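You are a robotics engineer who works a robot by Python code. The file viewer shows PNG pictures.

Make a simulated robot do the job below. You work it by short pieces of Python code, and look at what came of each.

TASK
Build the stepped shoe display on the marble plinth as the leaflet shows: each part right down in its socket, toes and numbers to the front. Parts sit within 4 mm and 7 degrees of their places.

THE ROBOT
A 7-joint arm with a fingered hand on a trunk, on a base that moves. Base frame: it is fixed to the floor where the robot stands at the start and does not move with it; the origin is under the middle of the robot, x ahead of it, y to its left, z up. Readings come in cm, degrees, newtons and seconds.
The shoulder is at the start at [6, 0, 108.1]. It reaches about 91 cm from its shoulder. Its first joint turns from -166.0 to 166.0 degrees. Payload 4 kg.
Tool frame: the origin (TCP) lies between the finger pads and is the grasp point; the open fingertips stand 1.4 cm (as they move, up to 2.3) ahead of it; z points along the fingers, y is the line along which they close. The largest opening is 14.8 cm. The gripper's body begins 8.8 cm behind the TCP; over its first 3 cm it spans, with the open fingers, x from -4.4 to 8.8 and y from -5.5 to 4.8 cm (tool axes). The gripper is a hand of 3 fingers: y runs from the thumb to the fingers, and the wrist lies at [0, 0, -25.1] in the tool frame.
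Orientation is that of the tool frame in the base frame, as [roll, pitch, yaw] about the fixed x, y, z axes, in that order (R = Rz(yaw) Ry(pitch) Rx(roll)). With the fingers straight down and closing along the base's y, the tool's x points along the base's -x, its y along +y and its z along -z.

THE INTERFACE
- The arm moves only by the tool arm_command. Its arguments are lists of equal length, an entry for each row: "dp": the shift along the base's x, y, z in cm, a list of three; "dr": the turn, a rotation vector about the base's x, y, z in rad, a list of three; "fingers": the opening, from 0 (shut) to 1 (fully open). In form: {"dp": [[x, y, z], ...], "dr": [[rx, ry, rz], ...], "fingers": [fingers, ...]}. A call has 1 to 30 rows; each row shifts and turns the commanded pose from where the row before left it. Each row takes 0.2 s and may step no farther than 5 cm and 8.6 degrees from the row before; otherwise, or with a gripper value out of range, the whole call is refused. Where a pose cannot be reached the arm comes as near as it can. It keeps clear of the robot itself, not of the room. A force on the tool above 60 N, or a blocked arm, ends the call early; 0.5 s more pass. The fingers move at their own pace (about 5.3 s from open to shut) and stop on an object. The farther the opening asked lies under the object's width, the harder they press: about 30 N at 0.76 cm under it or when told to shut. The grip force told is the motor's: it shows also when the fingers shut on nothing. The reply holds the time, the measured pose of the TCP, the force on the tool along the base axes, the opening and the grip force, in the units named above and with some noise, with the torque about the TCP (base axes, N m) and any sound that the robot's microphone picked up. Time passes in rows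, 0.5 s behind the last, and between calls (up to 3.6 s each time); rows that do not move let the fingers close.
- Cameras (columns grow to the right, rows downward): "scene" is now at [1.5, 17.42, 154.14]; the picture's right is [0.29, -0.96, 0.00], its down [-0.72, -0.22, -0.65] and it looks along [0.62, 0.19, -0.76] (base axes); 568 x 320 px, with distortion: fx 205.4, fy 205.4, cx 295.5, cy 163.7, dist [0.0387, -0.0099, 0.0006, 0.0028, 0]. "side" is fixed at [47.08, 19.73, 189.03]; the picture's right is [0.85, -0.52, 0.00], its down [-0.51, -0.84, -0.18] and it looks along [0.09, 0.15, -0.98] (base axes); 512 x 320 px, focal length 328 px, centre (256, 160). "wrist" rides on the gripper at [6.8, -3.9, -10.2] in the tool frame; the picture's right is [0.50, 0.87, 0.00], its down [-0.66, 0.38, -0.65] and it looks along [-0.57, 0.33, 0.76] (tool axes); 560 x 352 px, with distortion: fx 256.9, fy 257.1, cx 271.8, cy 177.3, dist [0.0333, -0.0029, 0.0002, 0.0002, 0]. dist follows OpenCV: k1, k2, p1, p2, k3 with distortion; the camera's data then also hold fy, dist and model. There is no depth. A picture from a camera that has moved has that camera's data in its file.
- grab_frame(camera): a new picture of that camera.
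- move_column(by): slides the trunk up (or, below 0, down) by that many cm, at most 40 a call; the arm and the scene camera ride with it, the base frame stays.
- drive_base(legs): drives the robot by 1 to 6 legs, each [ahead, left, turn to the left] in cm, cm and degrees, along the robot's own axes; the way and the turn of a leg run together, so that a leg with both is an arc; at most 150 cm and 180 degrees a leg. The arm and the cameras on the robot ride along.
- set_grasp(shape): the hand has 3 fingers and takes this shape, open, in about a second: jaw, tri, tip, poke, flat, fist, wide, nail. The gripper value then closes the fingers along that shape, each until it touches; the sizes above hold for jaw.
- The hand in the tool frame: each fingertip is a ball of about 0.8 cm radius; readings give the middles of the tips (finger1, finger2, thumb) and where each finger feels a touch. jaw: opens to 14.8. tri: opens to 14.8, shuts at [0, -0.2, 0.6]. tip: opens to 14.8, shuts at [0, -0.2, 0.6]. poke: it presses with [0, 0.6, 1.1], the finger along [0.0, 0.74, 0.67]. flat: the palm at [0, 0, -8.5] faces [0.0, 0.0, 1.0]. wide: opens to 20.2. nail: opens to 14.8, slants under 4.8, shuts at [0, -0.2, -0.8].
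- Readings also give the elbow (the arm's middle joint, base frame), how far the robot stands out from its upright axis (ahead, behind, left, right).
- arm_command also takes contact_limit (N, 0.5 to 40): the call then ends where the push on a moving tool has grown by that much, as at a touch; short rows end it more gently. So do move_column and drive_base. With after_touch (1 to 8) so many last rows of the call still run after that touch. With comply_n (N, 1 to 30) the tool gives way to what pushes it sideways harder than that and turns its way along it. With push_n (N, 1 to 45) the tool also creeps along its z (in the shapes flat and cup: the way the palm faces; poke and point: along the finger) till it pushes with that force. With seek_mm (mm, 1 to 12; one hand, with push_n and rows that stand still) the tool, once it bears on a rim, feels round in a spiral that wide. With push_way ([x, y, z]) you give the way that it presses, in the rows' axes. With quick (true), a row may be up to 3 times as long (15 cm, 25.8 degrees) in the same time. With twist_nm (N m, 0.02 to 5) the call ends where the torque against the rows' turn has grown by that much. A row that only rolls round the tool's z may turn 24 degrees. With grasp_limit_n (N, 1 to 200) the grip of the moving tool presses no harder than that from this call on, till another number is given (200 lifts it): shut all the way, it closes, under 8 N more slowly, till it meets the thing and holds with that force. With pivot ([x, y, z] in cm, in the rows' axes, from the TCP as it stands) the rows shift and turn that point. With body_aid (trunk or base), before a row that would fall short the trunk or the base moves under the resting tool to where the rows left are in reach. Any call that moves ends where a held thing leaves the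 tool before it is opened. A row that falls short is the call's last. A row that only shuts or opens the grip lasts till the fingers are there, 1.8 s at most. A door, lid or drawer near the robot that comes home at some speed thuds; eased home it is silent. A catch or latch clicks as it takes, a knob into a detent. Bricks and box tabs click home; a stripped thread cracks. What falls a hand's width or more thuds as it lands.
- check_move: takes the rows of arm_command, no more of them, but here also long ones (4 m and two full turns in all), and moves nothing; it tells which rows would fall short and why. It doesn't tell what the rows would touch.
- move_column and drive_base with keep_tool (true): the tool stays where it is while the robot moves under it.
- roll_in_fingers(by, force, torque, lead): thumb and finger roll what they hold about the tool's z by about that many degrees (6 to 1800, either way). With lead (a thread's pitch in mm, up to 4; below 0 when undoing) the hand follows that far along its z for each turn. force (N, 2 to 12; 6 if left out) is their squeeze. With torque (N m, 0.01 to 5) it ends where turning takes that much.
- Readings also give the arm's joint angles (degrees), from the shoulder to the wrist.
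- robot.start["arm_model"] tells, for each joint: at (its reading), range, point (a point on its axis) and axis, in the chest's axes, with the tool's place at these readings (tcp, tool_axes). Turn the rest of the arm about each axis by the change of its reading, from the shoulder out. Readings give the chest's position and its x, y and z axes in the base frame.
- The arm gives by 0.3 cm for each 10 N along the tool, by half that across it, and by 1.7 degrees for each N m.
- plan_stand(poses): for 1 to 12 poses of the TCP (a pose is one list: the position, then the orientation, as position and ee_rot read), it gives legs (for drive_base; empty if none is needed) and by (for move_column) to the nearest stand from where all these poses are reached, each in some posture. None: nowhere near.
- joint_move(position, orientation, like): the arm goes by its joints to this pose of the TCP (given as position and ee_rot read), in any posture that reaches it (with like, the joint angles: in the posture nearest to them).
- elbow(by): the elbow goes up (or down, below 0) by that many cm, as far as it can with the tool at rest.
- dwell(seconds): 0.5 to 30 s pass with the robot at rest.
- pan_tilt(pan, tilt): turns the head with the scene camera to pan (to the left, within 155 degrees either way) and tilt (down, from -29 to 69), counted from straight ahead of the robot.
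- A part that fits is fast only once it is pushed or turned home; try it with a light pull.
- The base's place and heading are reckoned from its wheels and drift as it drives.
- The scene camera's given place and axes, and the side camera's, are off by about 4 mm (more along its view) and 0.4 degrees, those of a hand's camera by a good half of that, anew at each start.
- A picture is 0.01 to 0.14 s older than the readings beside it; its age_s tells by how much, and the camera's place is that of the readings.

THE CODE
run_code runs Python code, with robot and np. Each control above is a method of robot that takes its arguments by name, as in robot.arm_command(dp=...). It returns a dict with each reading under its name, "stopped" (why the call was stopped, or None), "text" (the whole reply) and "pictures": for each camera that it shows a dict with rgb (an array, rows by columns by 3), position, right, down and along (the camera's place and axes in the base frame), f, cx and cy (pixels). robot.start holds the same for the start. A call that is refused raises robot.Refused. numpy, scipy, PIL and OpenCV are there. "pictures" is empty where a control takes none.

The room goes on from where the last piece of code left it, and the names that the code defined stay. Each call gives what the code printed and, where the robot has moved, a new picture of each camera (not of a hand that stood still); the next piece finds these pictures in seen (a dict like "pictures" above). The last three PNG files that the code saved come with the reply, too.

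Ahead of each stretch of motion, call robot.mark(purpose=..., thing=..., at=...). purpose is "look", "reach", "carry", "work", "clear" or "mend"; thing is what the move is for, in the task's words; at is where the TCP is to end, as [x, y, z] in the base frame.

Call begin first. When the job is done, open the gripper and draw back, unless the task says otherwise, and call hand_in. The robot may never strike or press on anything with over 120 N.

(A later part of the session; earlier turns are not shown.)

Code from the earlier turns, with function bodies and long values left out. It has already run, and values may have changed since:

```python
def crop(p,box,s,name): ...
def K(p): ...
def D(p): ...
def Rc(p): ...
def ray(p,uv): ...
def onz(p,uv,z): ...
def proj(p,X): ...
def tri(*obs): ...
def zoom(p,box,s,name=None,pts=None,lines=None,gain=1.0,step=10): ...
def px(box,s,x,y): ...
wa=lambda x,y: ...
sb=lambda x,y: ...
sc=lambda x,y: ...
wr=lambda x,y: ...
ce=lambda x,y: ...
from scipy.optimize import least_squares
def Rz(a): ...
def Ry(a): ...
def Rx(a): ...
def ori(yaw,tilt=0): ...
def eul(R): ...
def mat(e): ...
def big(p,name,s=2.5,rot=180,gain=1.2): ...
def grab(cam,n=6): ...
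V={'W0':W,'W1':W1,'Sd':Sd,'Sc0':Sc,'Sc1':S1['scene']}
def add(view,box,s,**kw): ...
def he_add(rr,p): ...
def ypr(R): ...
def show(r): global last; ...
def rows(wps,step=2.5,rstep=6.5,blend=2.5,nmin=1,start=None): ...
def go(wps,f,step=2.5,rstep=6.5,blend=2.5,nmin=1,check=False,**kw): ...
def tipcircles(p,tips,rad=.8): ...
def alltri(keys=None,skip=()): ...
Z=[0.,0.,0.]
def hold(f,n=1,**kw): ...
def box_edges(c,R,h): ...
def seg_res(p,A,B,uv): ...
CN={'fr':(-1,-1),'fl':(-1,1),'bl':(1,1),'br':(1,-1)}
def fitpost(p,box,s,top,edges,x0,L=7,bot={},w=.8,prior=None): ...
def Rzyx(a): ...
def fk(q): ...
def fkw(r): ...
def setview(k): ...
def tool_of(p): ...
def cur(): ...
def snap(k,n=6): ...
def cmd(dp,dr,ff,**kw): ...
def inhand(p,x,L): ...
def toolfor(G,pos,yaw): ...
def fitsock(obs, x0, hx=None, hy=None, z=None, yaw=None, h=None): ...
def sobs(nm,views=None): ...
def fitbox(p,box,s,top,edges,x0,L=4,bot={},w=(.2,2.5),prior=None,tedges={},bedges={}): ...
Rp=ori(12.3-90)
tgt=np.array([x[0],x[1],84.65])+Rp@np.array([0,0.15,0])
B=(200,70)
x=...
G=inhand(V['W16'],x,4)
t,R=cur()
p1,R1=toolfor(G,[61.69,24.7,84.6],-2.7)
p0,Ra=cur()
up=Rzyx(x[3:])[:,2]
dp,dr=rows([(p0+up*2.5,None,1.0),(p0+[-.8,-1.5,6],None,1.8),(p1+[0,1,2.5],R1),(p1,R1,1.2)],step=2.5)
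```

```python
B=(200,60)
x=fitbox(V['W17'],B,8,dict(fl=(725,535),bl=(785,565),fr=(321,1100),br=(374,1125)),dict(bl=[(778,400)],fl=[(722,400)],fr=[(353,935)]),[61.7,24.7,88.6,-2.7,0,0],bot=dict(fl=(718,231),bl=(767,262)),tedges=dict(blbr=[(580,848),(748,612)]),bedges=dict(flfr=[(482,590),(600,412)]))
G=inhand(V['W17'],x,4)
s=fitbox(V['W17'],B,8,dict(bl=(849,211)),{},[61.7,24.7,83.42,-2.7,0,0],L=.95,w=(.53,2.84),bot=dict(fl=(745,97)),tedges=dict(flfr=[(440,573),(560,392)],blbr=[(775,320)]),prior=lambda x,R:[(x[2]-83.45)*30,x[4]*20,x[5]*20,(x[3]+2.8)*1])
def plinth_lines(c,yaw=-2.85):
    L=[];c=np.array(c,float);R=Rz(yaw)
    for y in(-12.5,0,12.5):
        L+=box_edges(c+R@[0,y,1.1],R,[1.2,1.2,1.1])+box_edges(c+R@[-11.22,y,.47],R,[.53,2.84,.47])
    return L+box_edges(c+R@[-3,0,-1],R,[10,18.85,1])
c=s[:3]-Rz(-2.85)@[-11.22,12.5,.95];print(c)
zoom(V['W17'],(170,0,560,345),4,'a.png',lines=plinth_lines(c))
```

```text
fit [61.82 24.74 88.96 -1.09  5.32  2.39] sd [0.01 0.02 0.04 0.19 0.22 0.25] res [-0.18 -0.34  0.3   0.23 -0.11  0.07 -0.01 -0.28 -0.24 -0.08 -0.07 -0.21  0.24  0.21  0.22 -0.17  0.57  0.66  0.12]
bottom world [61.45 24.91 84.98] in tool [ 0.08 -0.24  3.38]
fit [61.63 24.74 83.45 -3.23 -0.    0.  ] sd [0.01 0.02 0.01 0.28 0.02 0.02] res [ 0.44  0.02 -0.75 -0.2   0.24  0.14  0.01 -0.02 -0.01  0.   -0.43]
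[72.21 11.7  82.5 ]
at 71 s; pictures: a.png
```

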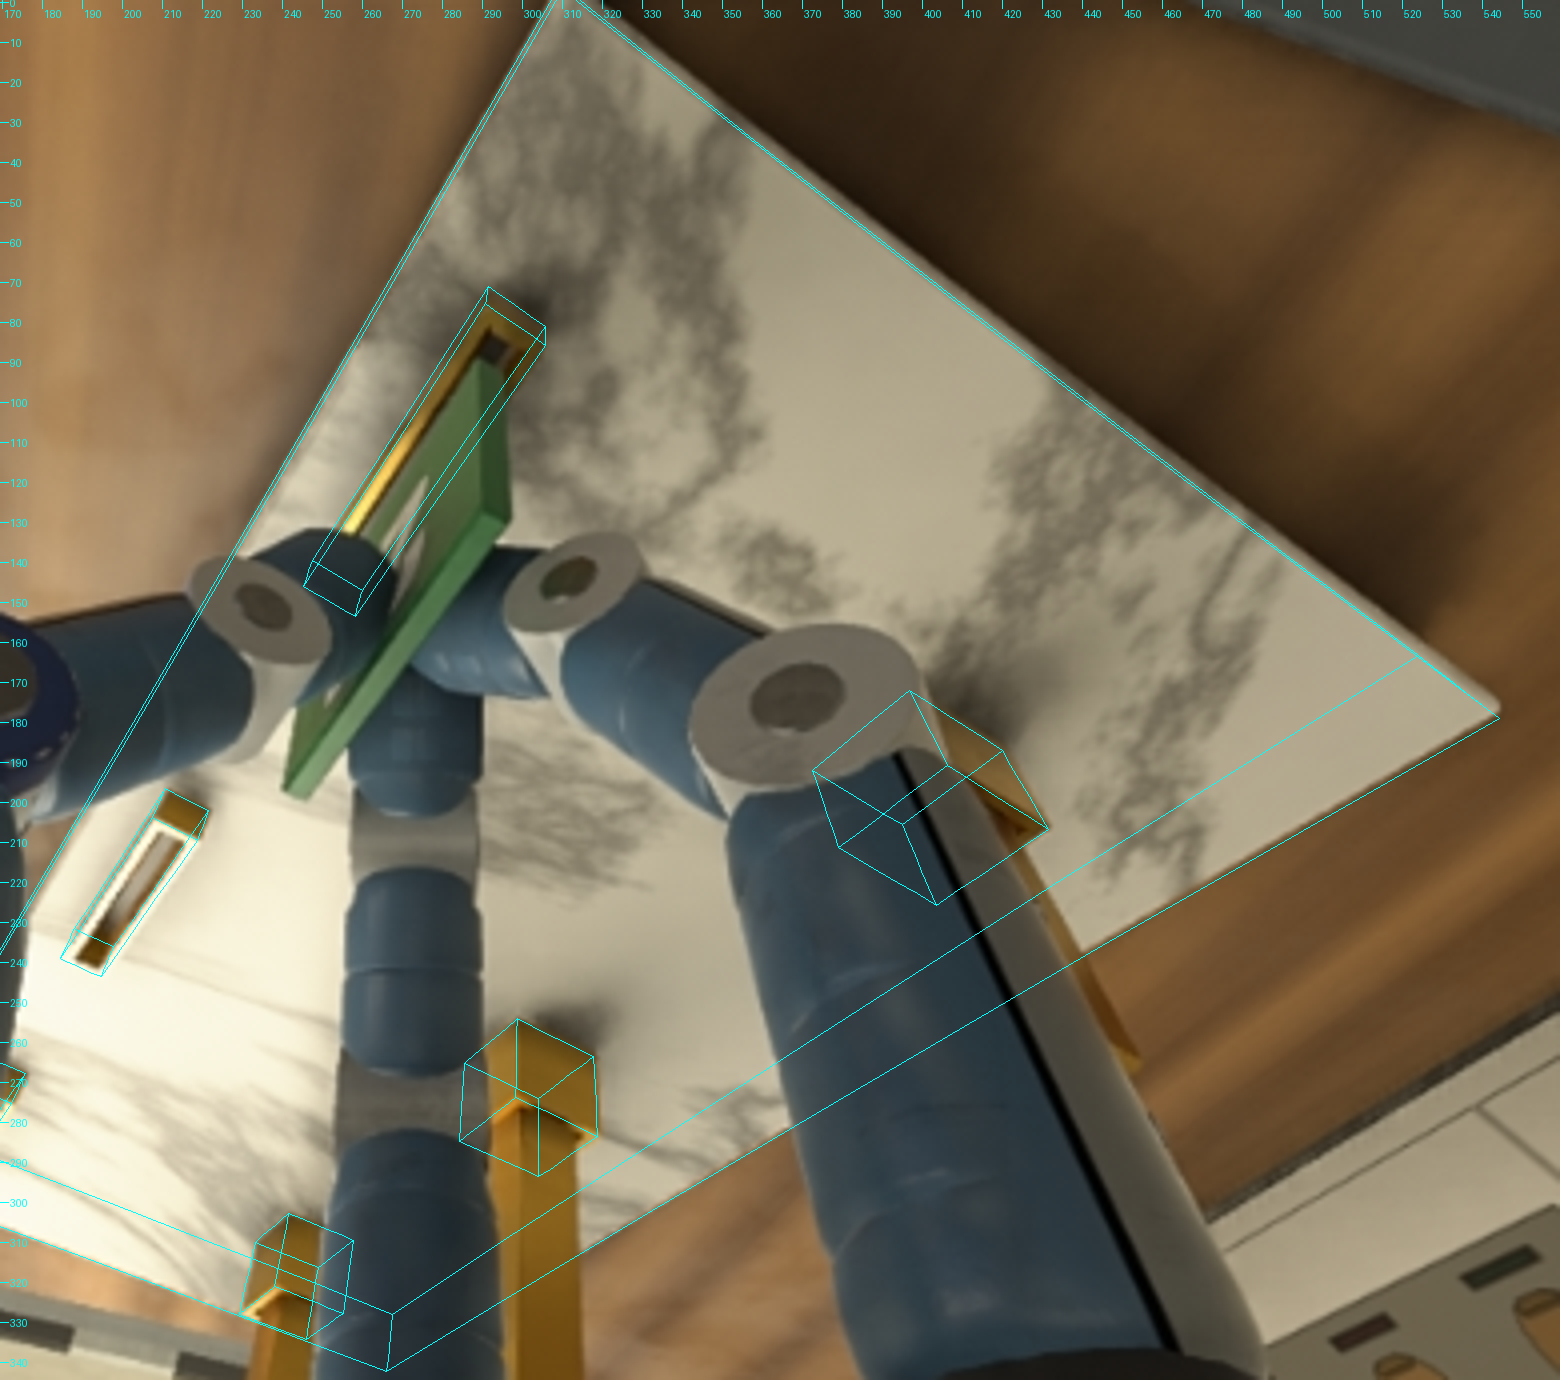

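```python
for L,wy in ((3.8,2.5),(4,2.5),(4.2,2.5),(4.4,2.5)):
    print(L,wy)
    x=fitbox(V['W17'],B,8,dict(fl=(725,535),bl=(785,565),fr=(321,1100),br=(374,1125)),dict(bl=[(778,400)],fl=[(722,400)],fr=[(353,935)]),[61.7,24.7,88.6,-2.7,0,0],L=L,w=(.2,wy),bot=dict(fl=(718,231),bl=(767,262)),tedges=dict(blbr=[(580,848),(748,612)]),bedges=dict(flfr=[(482,590),(600,412)]))
    inhand(V['W17'],x,L)
add('W15',(200,60),8,hg_fl=(667,32));add('W16',(200,70),8,hg_fl=(722,78));add('W1',(120,0),9,hg_fl=(552,799));add('W3',(15,140),7,hg_fr=(329,81))
alltri(('hg','gr'),skip=('W0',))
```

```text
3.8 2.5
fit [61.8  24.8  89.05 -0.78  5.83  3.19] sd [0.01 0.02 0.04 0.19 0.22 0.26] res [-0.27 -0.34  0.35  0.2  -0.11  0.08  0.07 -0.32 -0.32 -0.08  0.03 -0.18  0.17  0.29  0.35 -0.14  0.6   0.7   0.11]
bottom world [61.42 25.01 85.28] in tool [ 0.18 -0.31  3.09]
4 2.5
fit [61.82 24.74 88.96 -1.09  5.32  2.39] sd [0.01 0.02 0.04 0.19 0.22 0.25] res [-0.18 -0.34  0.3   0.23 -0.11  0.07 -0.01 -0.28 -0.24 -0.08 -0.07 -0.21  0.24  0.21  0.22 -0.17  0.57  0.66  0.12]
bottom world [61.45 24.91 84.98] in tool [ 0.08 -0.24  3.38]
4.2 2.5
fit [61.84 24.69 88.87 -1.37  4.84  1.66] sd [0.01 0.02 0.04 0.19 0.21 0.25] res [-0.11 -0.34  0.26  0.25 -0.12  0.05 -0.07 -0.25 -0.17 -0.07 -0.16 -0.24  0.31  0.14  0.1  -0.19  0.55  0.62  0.13]
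bottom world [61.49 24.82 84.69] in tool [-0.02 -0.16  3.67]
4.4 2.5
fit [61.86 24.64 88.79 -1.62  4.38  0.98] sd [0.01 0.02 0.04 0.19 0.2  0.24] res [-0.05 -0.34  0.22  0.27 -0.12  0.04 -0.13 -0.22 -0.11 -0.07 -0.24 -0.26  0.37  0.08 -0.01 -0.22  0.53  0.59  0.14]
bottom world [61.52 24.73 84.4 ] in tool [-0.12 -0.09  3.94]
gr_fr [64.29 36.59 85.3 ] {'W1': [0.3, -0.1], 'W12': [0.1, -1.0], 'W3': [-1.5, 0.3], 'W15': [1.2, -0.1]}
gr_bl [63.62 41.46 85.4 ] {'W1': [-0.4, 0.2], 'W11': [0.1, -0.4], 'W12': [0.2, -0.8], 'W15': [1.5, -0.4]}
hg_fr [64.15 36.07 81.04] {'W1': [0.8, 0.2], 'W2': [-1.2, -0.6], 'W3': [-0.2, 0.3]}
hgi_fr [64.25 36.37 82.16] {'W1': [0.5, 0.0], 'W2': [-0.8, -0.1]}
gr_br [64.67 36.66 85.28] {'W12': [0.6, -0.5], 'W3': [-1.8, 0.1], 'W15': [1.0, -0.4]}
hg_fl [62.74 41.77 81.51] {'W15': [0.6, -1.2], 'W16': [-0.3, 0.7], 'W1': [-0.3, -0.1]}
at 71 s; pictures: none, as the robot has not moved
```

```python
x=fitbox(V['W17'],B,8,dict(fl=(725,535),bl=(785,565),fr=(321,1100),br=(374,1125)),dict(bl=[(778,400)],fl=[(722,400)],fr=[(353,935)]),[61.7,24.7,88.6,-2.7,0,0],L=4.2,bot=dict(fl=(718,231),bl=(767,262)),tedges=dict(blbr=[(580,848),(748,612)]),bedges=dict(flfr=[(482,590),(600,412)]))
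G=inhand(V['W17'],x,4.2)
pa,Ra=toolfor(G,[61.63,24.74,83.95],-2.85);pb,_=toolfor(G,[61.63,24.74,82.2],-2.85)
robot.mark(purpose='carry',thing='green number plate 24',at=pb.tolist())
dp,dr=rows([(pa,Ra,.25),(pb,Ra,.22)],blend=1,rstep=2)
r=cmd(dp+[Z]*2,dr+[Z]*2,[0]*(len(dp)+2),contact_limit=4)
snap('W18');zoom(V['W18'],(200,60,350,210),8,'b.png',gain=1.3)
```

```text
fit [61.84 24.69 88.87 -1.37  4.84  1.66] sd [0.01 0.02 0.04 0.19 0.21 0.25] res [-0.11 -0.34  0.26  0.25 -0.12  0.05 -0.07 -0.25 -0.17 -0.07 -0.16 -0.24  0.31  0.14  0.1  -0.19  0.55  0.62  0.13]
bottom world [61.49 24.82 84.69] in tool [-0.02 -0.16  3.67]
stopped stopped in row 13: the force on the tool changed by as much as was asked; the commanded pose now lies on the row's line, as far along as the tool got
t: 73.7
position: [62.07, 24.9, 86.07]
ee_rot: [-177.6, 0.6, 87.1]
force: [-0.7, -0.3, 2.2]
torque: [-0.02, 0.01, 0.03]
finger_gap: 0.36
grasp_force: 19.7
fingertips: [[0.5, 0.48, 0.52], [-0.49, 0.32, 0.47], [-0.01, -0.97, 0.5]]
touch: [-, -, [-0.04, -0.5, 0.46]]
joint angles: [-14.8, 33.1, -27.8, 114.5, 22.0, 40.0, -24.1]
joints allow a turn about the tool's z of: [230.0, -220.0]
trunk travel left (down, up): [-51.7, 7.3]
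chest position: [15.69, 30.96, 108.06]
stopped in row 13: the force on the tool changed by as much as was asked; the commanded pose now lies on the row's line, as far along as the tool got
tool [61.98 24.85 86.06] [-92.88  -0.55  -2.35] asked [61.94 24.79 85.86]
cam in tool [  6.74  -3.86 -10.12] [ 0.07 -0.02 -0.03]
at 74 s; pictures: scene, wrist, side, b.png
```

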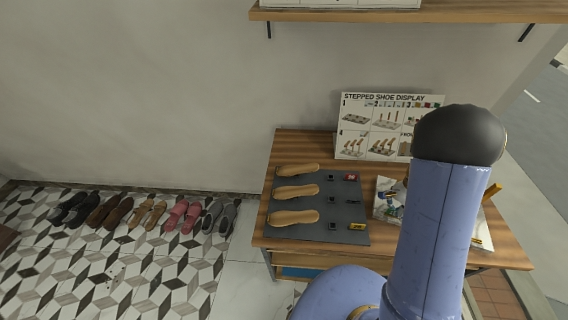

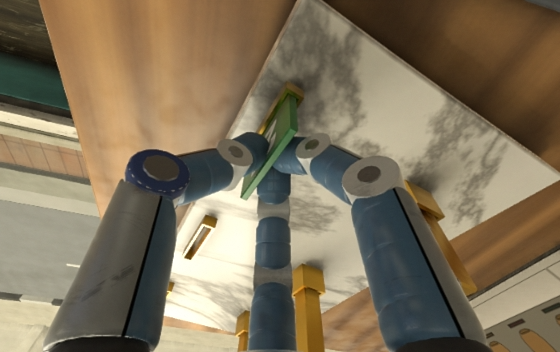

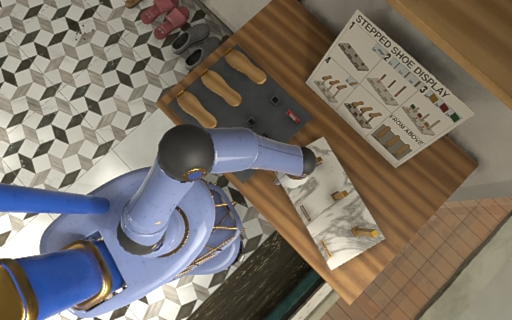

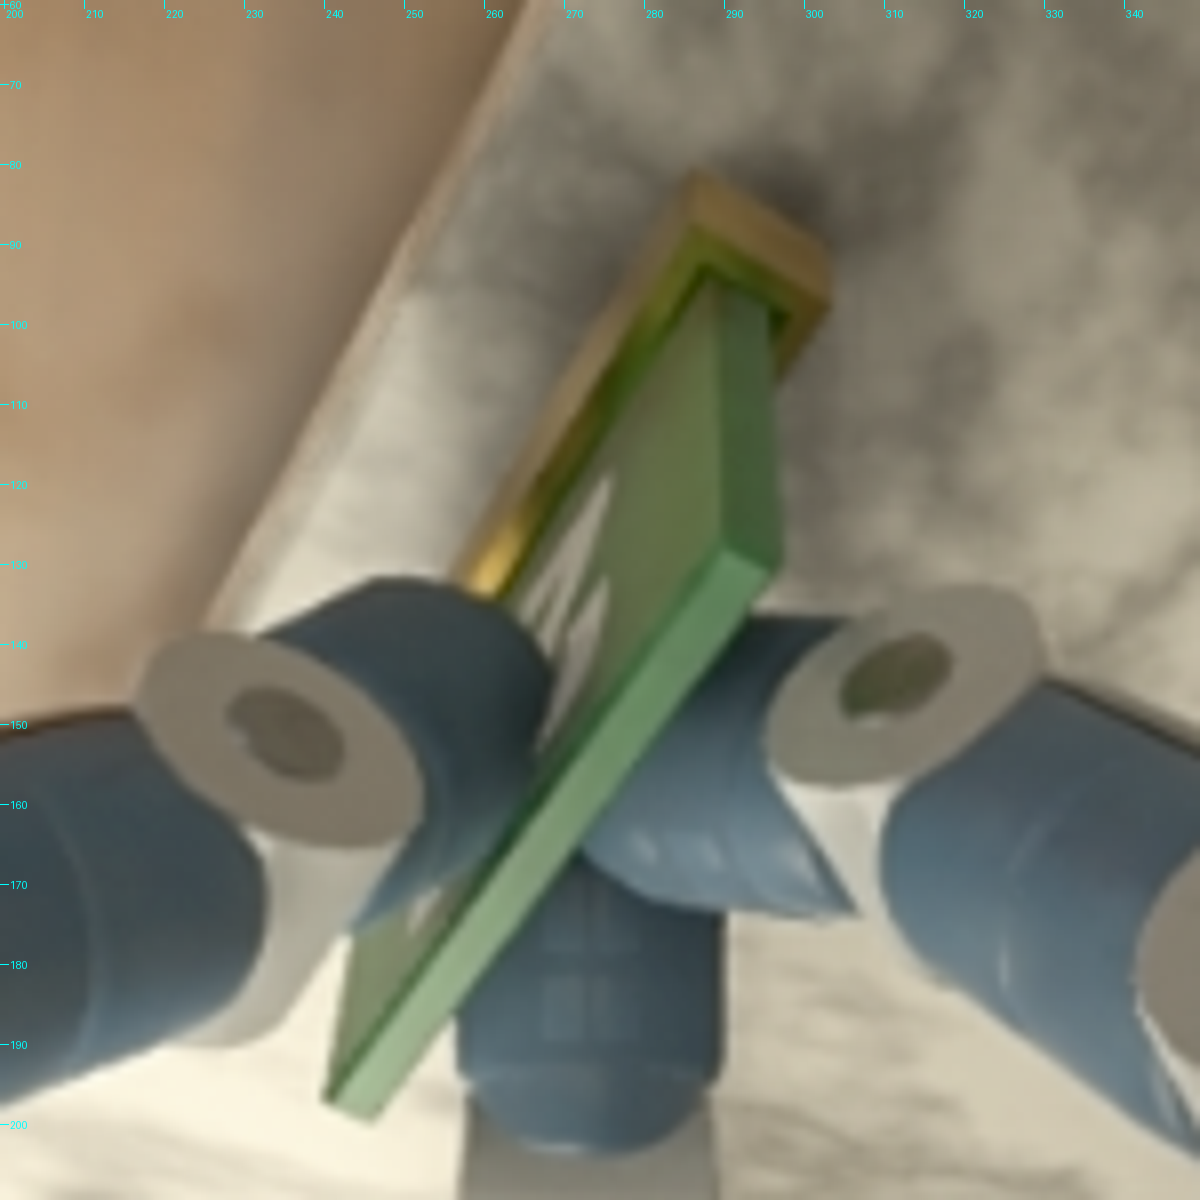

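```python
p0,Ra=cur()
robot.mark(purpose='clear',thing='green number plate 24',at=(p0+[0,0,4]).tolist())
r=hold(0.17,1); p0,Ra=cur()
Rp=ori(12.2-90)
pm=np.array([74.8,41.25,87.3])+Rp@np.array([0,.3,0])
robot.mark(purpose='reach',thing='red number plate 26',at=pm.tolist())
r=go([(p0+[0,0,3],None,1.5),(p0+[0.5,3,6],ori(-90)),(pm+[-1,-1,4],Rp),(pm,None,1.5)],0.17,step=2.6)
snap('W19');big(V['W19'],'a.png');zoom(V['W19'],(200,50,350,200),8,'b.png',gain=1.5)
```

```text
stopped None
t: 75.0
position: [62.07, 24.92, 86.02]
ee_rot: [-177.6, 0.6, 87.0]
force: [-0.3, -0.8, -0.5]
mean force: [0.09, -0.17, 0.95]
torque: [0.01, 0.03, 0.0]
finger_gap: 2.49
grasp_force: 0.1
fingertips: [[1.68, 1.0, 0.63], [-1.7, 1.15, 0.47], [0.0, -2.13, 0.59]]
joint angles: [-14.8, 33.2, -27.8, 114.5, 22.0, 39.9, -24.1]
joints allow a turn about the tool's z of: [230.0, -220.0]
trunk travel left (down, up): [-51.7, 7.3]
chest position: [15.7, 30.97, 108.06]
tool [61.99 24.83 85.99] [-92.88  -0.63  -2.36] asked [61.98 24.85 86.06]
stopped None
t: 78.6
position: [75.21, 41.18, 87.31]
ee_rot: [-179.9, 0.0, 102.3]
force: [0.6, -0.2, 0.2]
torque: [0.01, -0.03, 0.0]
finger_gap: 2.61
grasp_force: 0.0
fingertips: [[1.68, 1.0, 0.63], [-1.7, 1.15, 0.47], [0.03, -2.03, 0.57]]
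joint angles: [-25.2, 47.3, -22.0, 82.1, 19.7, 54.5, -14.4]
joints allow a turn about the tool's z of: [210.0, -200.0]
trunk travel left (down, up): [-51.7, 7.3]
chest position: [15.7, 30.97, 107.99]
tool [75.07 41.29 87.25] [-77.67  -0.05  -0.08] asked [75.09 41.31 87.3 ]
cam in tool [  6.7   -4.01 -10.26] [-0.02 -0.07  0.02]
at 79 s; pictures: scene, wrist, side, a.png, b.png
```

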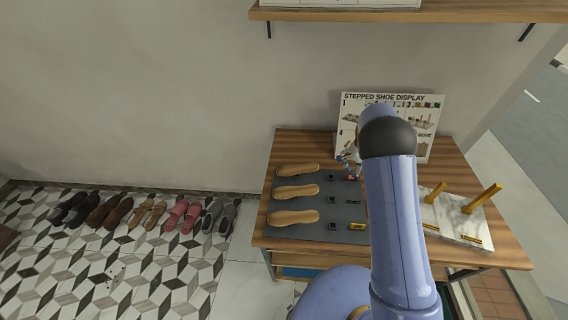

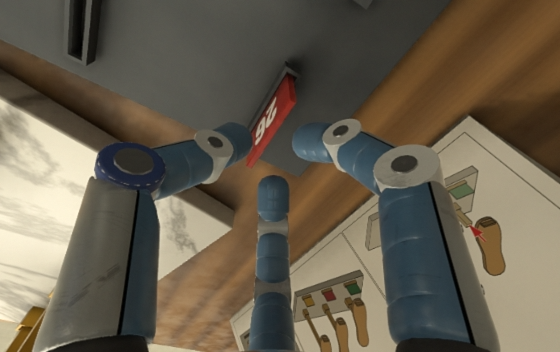

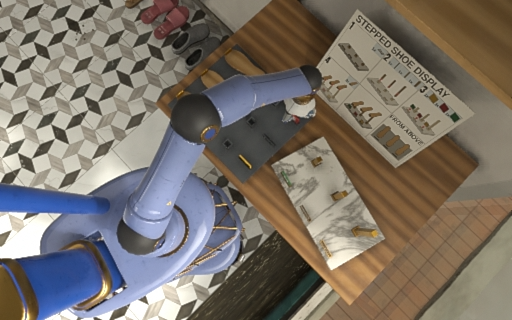

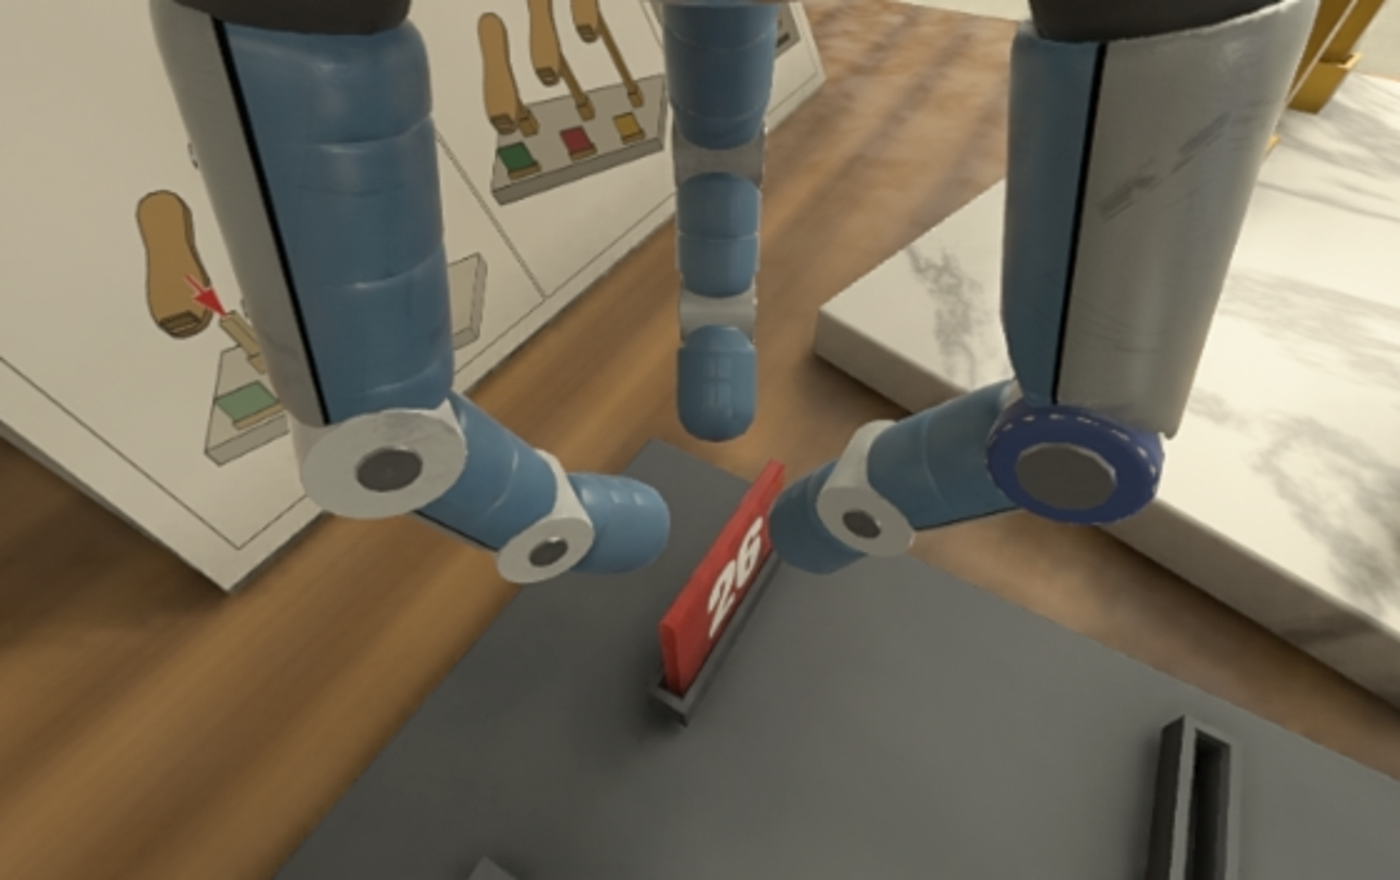

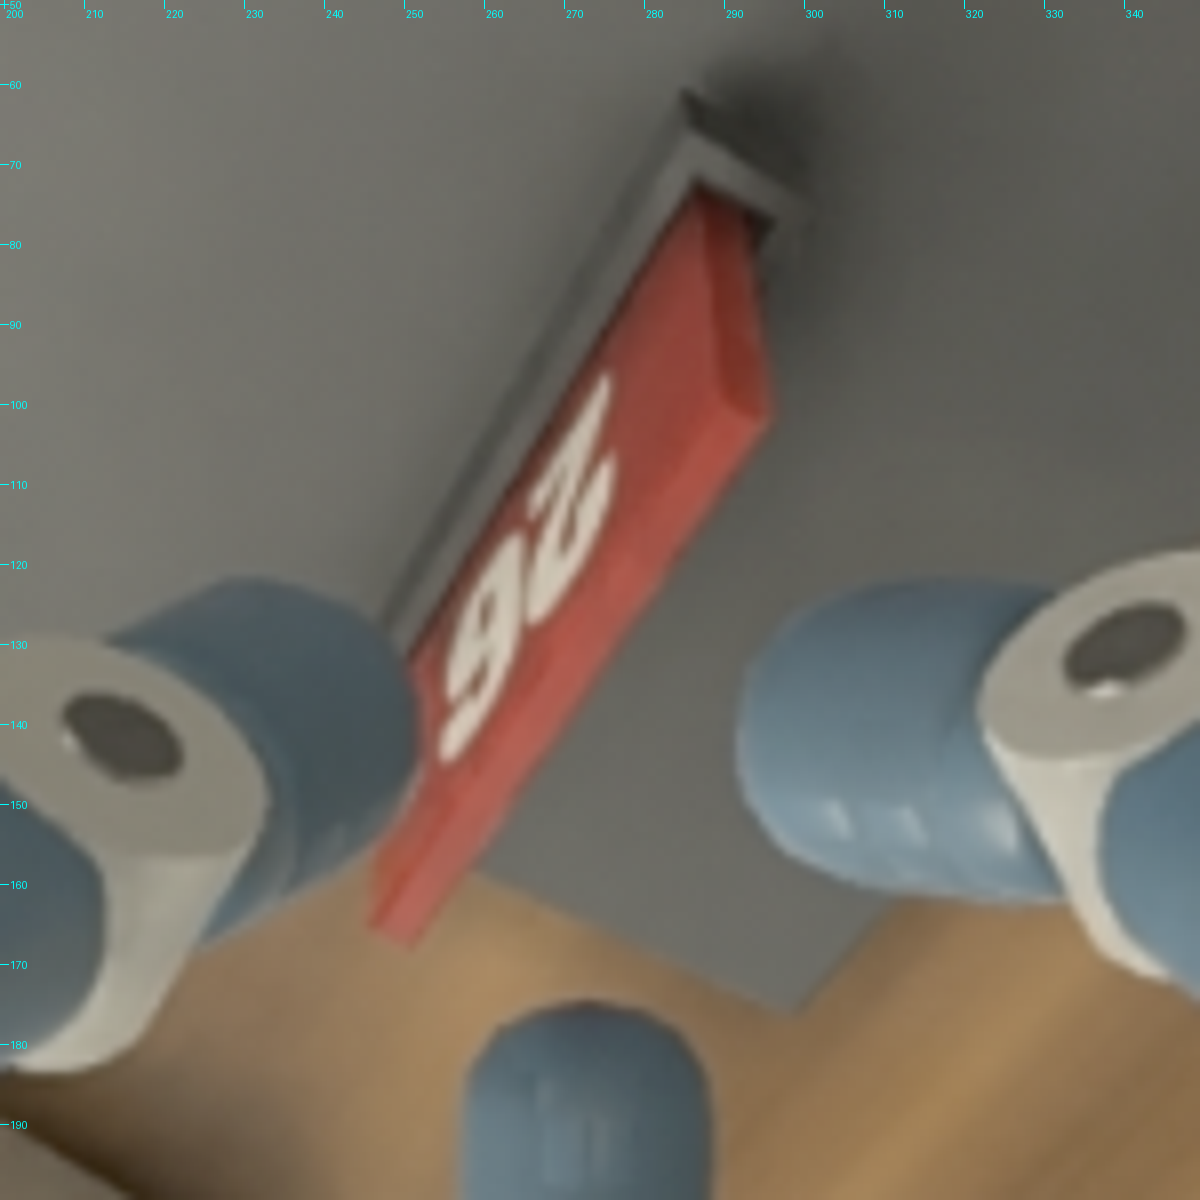

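```python
B=(200,50)
x=fitbox(V['W19'],B,8,dict(fl=(724,391),bl=(776,420),fr=(364,929),br=(413,953)),dict(bl=[(750,235)],fl=[(703,205)]),[74.8,41.3,85.1,12.3,0,0],prior=lambda x,R:[(x[2]-85.2)*5,x[4]*2,x[5]*2])
t,R=cur();print(R.T@(x[:3]-t))
assert np.linalg.norm(x[:3]-[74.8,41.3,85.1])<.5
Rp=ori(12.3-90)
tgt=np.array([x[0],x[1],84.65])+Rp@np.array([0,0.3,0])
robot.mark(purpose='reach',thing='red number plate 26',at=tgt.tolist())
dp,dr=rows([(tgt,Rp)],step=1.0)
r=cmd(dp+[Z]*3,dr+[Z]*3,[0.13]*len(dp)+[0]*3,grasp_limit_n=18)
snap('W20');zoom(V['W20'],(200,70,350,220),6,'b.png',gain=1.7)
```

```text
fit [74.8  41.28 85.16 11.78 -0.03  0.06] sd [0.02 0.02 0.05 0.26 0.19 0.19] res [ 0.03 -0.19  0.18  0.06  0.12  0.28 -0.19 -0.12  0.19  0.01 -0.18 -0.07  0.11]
[ 0.05 -0.26  2.09]
stopped None
t: 81.8
position: [75.05, 41.3, 84.75]
ee_rot: [-179.9, 0.0, 102.3]
force: [0.1, 0.3, 0.1]
mean force: [0.03, 0.2, 0.24]
torque: [0.04, 0.0, 0.01]
finger_gap: 0.44
grasp_force: 18.1
fingertips: [[0.53, 0.35, 0.48], [-0.56, 0.45, 0.52], [0.01, -1.07, 0.54]]
touch: [-, -, [0.02, -0.48, 0.57]]
joint angles: [-24.6, 49.6, -21.0, 82.7, 20.3, 51.6, -14.9]
joints allow a turn about the tool's z of: [210.0, -200.0]
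trunk travel left (down, up): [-51.7, 7.3]
chest position: [15.7, 30.97, 107.99]
tool [75.   41.25 84.69] [-77.63  -0.05  -0.14] asked [75.1  41.34 84.65]
cam in tool [  6.73  -3.86 -10.34] [ 0.02 -0.02 -0.17]
at 82 s; pictures: scene, wrist, side, b.png
```

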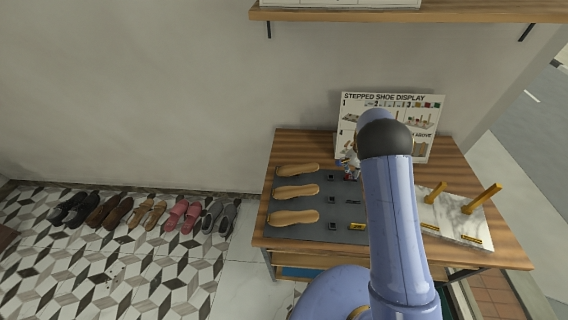

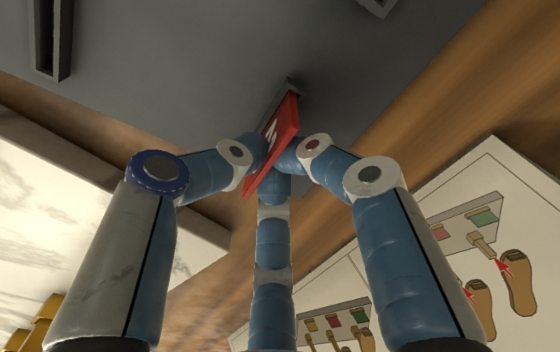

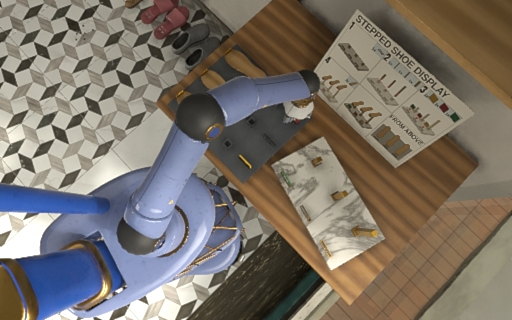

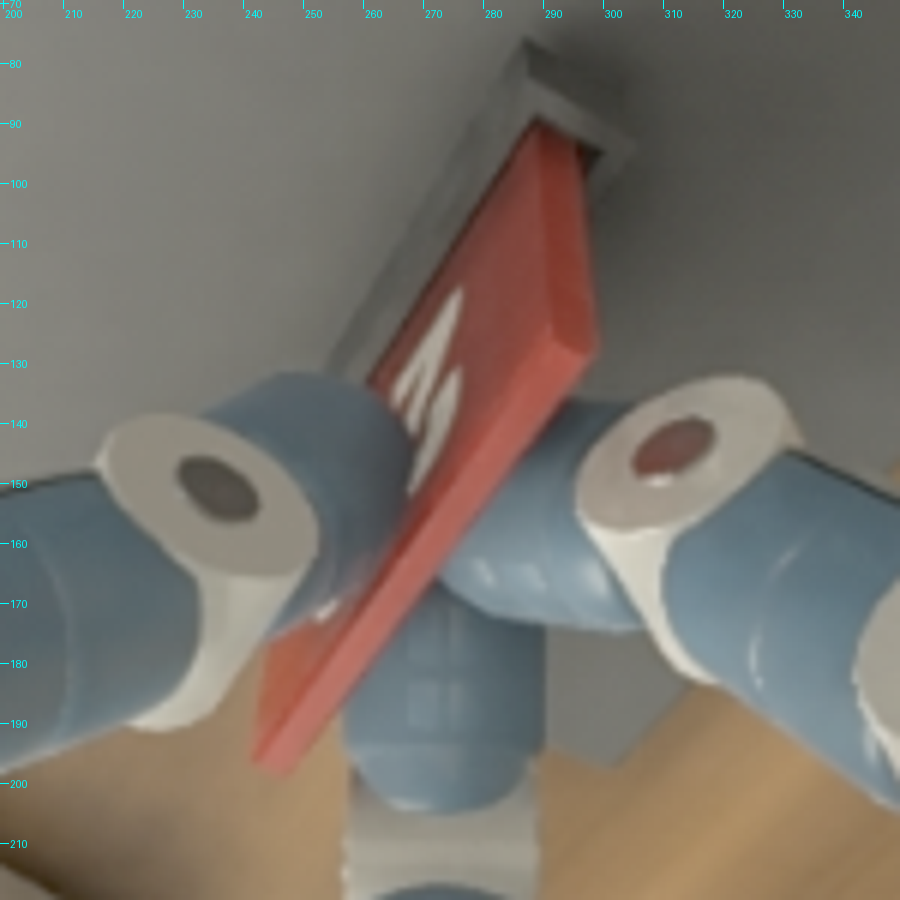

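```python
B=(200,70)
x=fitbox(V['W20'],B,6,dict(fl=(553,333),bl=(601,354),fr=(247,761),br=(288,781)),dict(bl=[(578,150)],fl=[(539,135)],fr=[(267,645)]),[74.8,41.3,85.1,12.3,0,0],L=4.2,tedges=dict(blbr=[(438,577),(567,400)]),prior=lambda x,R:[(x[2]-85.2)*5,x[5]*2])
G=inhand(V['W20'],x,4.2)
p1,R1=toolfor(G,[61.0,12.26,84.6],-2.85);p0,Ra=cur();print(p1,ypr(R1))
robot.mark(purpose='carry',thing='red number plate 26',at=p1.tolist())
r=go([(p0+[0,0,2.5],None,1.0),(p0+[-1.5,-1,6.5],None,1.8),([64,29,93],R1),(p1+[0.2,2,3.5],R1),(p1,R1,1.2)],0,step=2.8)
snap('W21');zoom(V['W21'],(200,60,350,210),8,'b.png',gain=1.3)
```

```text
fit [74.72 41.19 85.2  12.27 -1.4   0.01] sd [0.02 0.02 0.04 0.21 0.39 0.19] res [ 0.05 -0.43 -0.11  0.36  0.08  0.3  -0.06 -0.26  0.15 -0.13 -0.03 -0.1   0.13  0.    0.02]
bottom world [74.82 41.21 81.  ] in tool [ 0.   -0.18  3.69]
[61.27 12.25 88.28] [-92.75  -0.06  -1.54]
stopped None
t: 86.7
position: [61.4, 12.41, 88.42]
ee_rot: [-178.6, -0.1, 87.2]
force: [0.0, -0.4, -0.3]
torque: [-0.05, -0.01, -0.02]
finger_gap: 0.44
grasp_force: 17.5
fingertips: [[0.53, 0.35, 0.48], [-0.56, 0.45, 0.52], [0.01, -1.07, 0.54]]
touch: [-, -, [0.02, -0.46, 0.51]]
joint angles: [2.2, 33.7, -28.6, 108.0, 21.3, 45.0, -39.7]
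joints allow a turn about the tool's z of: [240.0, -200.0]
trunk travel left (down, up): [-51.7, 7.3]
chest position: [15.7, 30.96, 108.08]
tool [61.37 12.28 88.3 ] [-92.84   0.05  -1.38] asked [61.27 12.25 88.28]
cam in tool [  6.81  -3.92 -10.2 ] [-0.11 -0.17  0.06]
at 87 s; pictures: scene, wrist, side, b.png
```

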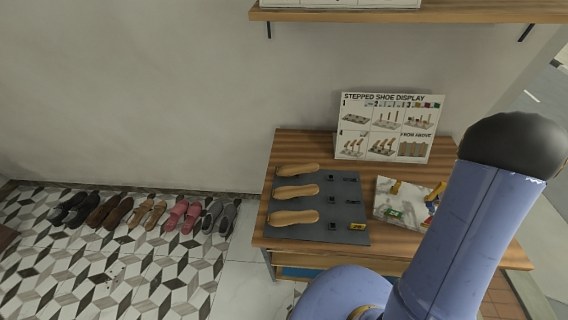

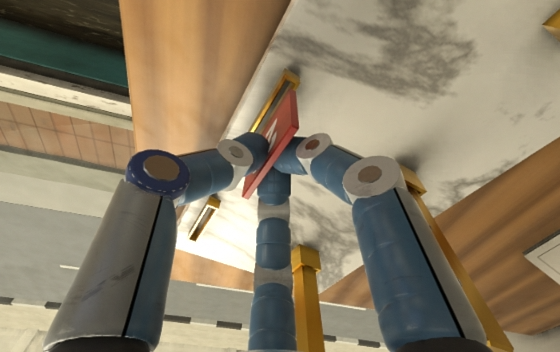

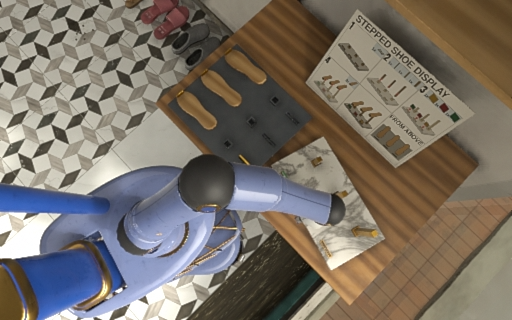

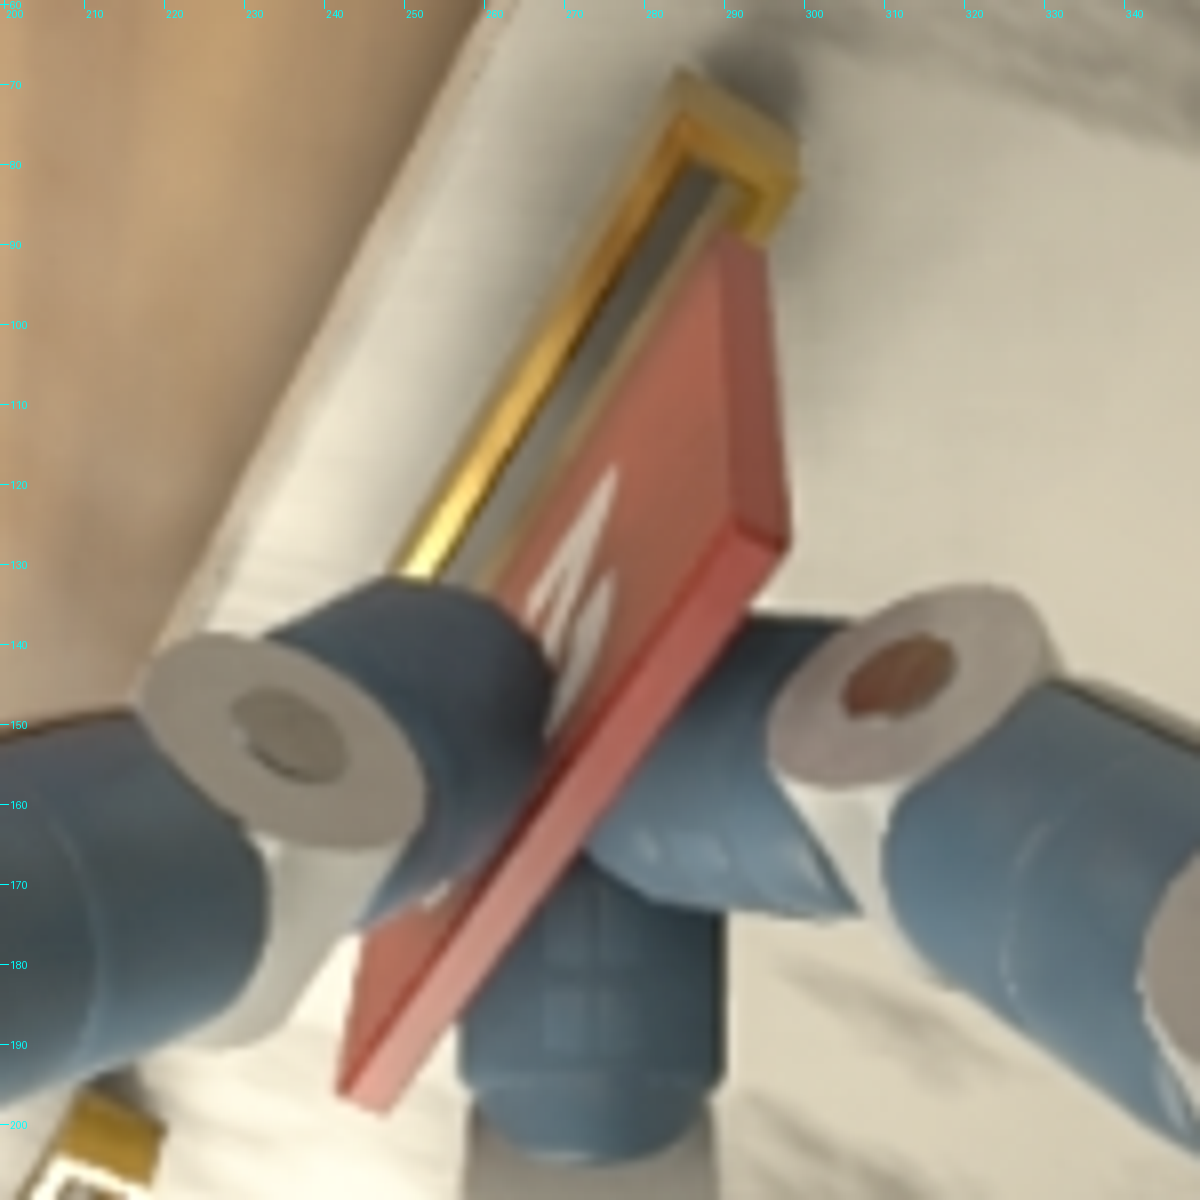

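```python
B=(200,60)
x=fitbox(V['W21'],B,8,dict(fl=(737,520),bl=(795,547),fr=(331,1094),br=(385,1117)),dict(bl=[(781,400)],fl=[(729,400)],fr=[(360,940)]),[61.1,12.3,88.8,-2.7,0,0],L=4.2,bot=dict(fl=(718,224),bl=(766,251)),tedges=dict(blbr=[(583,848),(750,610)]),bedges=dict(flfr=[(487,590),(600,410)]))
G=inhand(V['W21'],x,4.2)
s=fitbox(V['W21'],B,8,dict(bl=(803,180),fl=(682,114)),{},[61,12.3,83.42,-2.7,0,0],L=.95,w=(.53,2.84),bot=dict(fl=(682,64)),tedges=dict(flfr=[(397,570),(510,386)],blbr=[(766,245)]),prior=lambda x,R:[(x[2]-83.45)*30,x[4]*20,x[5]*20,(x[3]+2.8)*1])
assert np.linalg.norm(s[:2]-[61,12.26])<.3 and np.linalg.norm(G[0]-[0,-.18,3.69])<.25
pa,Ra=toolfor(G,[s[0],s[1],84.0],-2.85);pb,_=toolfor(G,[s[0],s[1],82.2],-2.85)
robot.mark(purpose='carry',thing='red number plate 26',at=pb.tolist())
dp,dr=rows([(pa,Ra,.25),(pb,Ra,.22)],blend=1,rstep=2)
r=cmd(dp+[Z]*2,dr+[Z]*2,[0]*(len(dp)+2),contact_limit=4)
snap('W22');zoom(V['W22'],(200,60,350,210),6,'b.png',gain=1.3)
```

```text
fit [61.09 12.29 88.77 -2.62 -0.46  0.06] sd [0.01 0.02 0.04 0.19 0.21 0.24] res [-0.33 -0.49  0.28  0.41  0.12  0.03  0.05 -0.07 -0.12 -0.16  0.01  0.12 -0.06  0.18  0.16 -0.23  0.37  0.14  0.06]
bottom world [61.13 12.29 84.57] in tool [-0.   -0.15  3.73]
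fit [61.02 12.16 83.45 -3.33  0.    0.  ] sd [0.01 0.01 0.01 0.27 0.02 0.02] res [ 0.09  0.43 -0.09 -0.9  -0.33  0.31  0.45  0.28 -0.27  0.    0.    0.01 -0.53]
stopped None
t: 89.6
position: [61.38, 12.2, 86.16]
ee_rot: [-178.1, 0.1, 86.7]
force: [0.4, -0.7, 2.2]
mean force: [0.31, 0.02, 1.89]
torque: [-0.02, 0.01, 0.0]
finger_gap: 0.44
grasp_force: 18.0
fingertips: [[0.53, 0.35, 0.48], [-0.56, 0.45, 0.52], [0.01, -1.07, 0.54]]
touch: [-, -, [0.07, -0.5, 0.53]]
joint angles: [2.3, 36.8, -28.6, 108.1, 23.7, 42.8, -41.1]
joints allow a turn about the tool's z of: [240.0, -200.0]
trunk travel left (down, up): [-51.7, 7.3]
chest position: [15.8, 30.95, 108.19]
tool [61.43 12.14 86.16] [-93.29  -0.12  -1.8 ] asked [61.29 12.15 85.92]
cam in tool [  6.79  -3.98 -10.16] [-0.03 -0.    0.03]
at 90 s; pictures: scene, wrist, side, b.png
```

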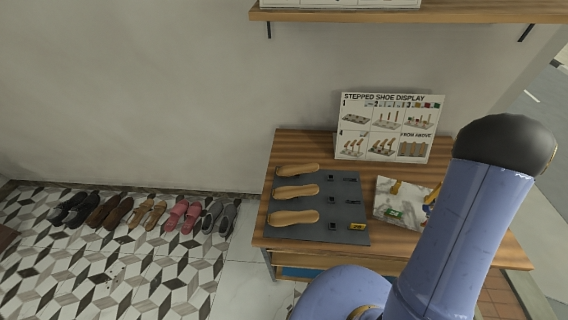

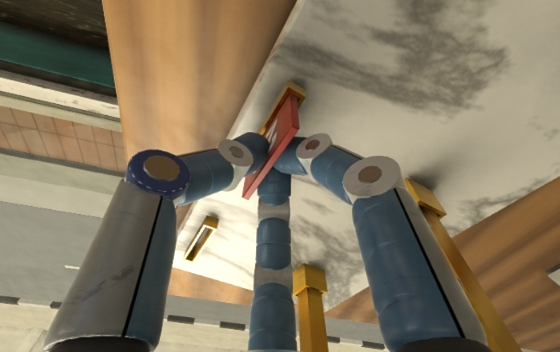

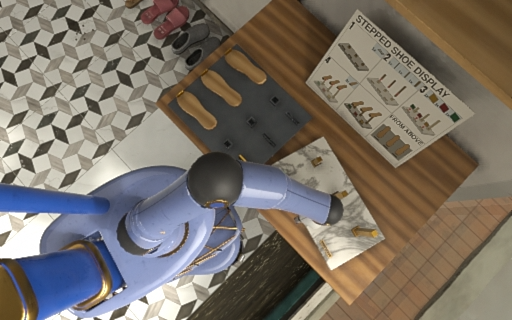

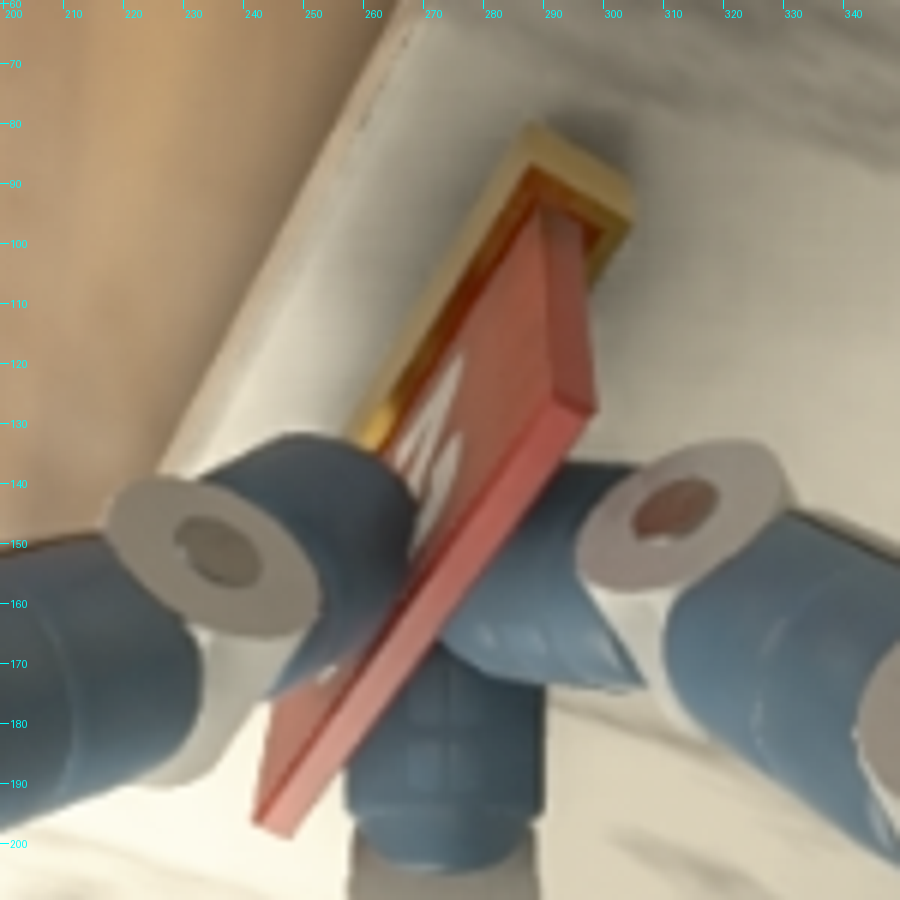

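```python
p0,Ra=cur()
robot.mark(purpose='clear',thing='red number plate 26',at=(p0+[0,0,4]).tolist())
r=hold(0.17,1); p0,Ra=cur()
Rp=ori(12.2-90)
pm=np.array([53.3,36.62,87.3])+Rp@np.array([0,.3,0])
robot.mark(purpose='reach',thing='yellow number plate 28',at=pm.tolist())
r=go([(p0+[0,0,3],None,1.5),(p0+[-1,3,6],ori(-90)),(pm+[0.5,-2,4],Rp),(pm,None,1.5)],0.17,step=2.8)
snap('W23');zoom(V['W23'],(200,50,350,200),8,'b.png',gain=1.5)
```

```text
stopped None
t: 91.0
position: [61.31, 12.19, 86.08]
ee_rot: [-178.0, 0.1, 86.7]
force: [0.1, -0.1, -0.3]
mean force: [0.14, -0.26, 1.51]
torque: [-0.01, 0.01, 0.02]
finger_gap: 2.55
grasp_force: 0.1
fingertips: [[1.67, 0.93, 0.6], [-1.73, 0.99, 0.61], [-0.01, -2.11, 0.54]]
joint angles: [2.3, 36.9, -28.5, 108.2, 23.7, 42.7, -41.1]
joints allow a turn about the tool's z of: [240.0, -200.0]
trunk travel left (down, up): [-51.7, 7.3]
chest position: [15.82, 30.94, 108.19]
tool [61.39 12.21 86.02] [-93.24  -0.08  -1.93] asked [61.43 12.14 86.16]
stopped None
t: 94.7
position: [53.49, 36.55, 87.44]
ee_rot: [179.9, 0.1, 102.1]
force: [0.1, 0.1, -0.4]
torque: [-0.02, -0.01, 0.04]
finger_gap: 2.46
grasp_force: 0.0
fingertips: [[1.67, 0.93, 0.6], [-1.73, 0.99, 0.61], [-0.01, -2.11, 0.54]]
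joint angles: [-31.7, 18.9, -23.5, 134.1, 15.1, 29.3, -16.3]
joints allow a turn about the tool's z of: [240.0, -230.0]
trunk travel left (down, up): [-51.7, 7.3]
chest position: [15.82, 30.95, 108.15]
tool [53.53 36.55 87.39] [-77.78  -0.1    0.02] asked [53.59 36.68 87.3 ]
cam in tool [  6.73  -3.98 -10.22] [ 0.09 -0.02 -0.01]
at 95 s; pictures: scene, wrist, side, b.png
```

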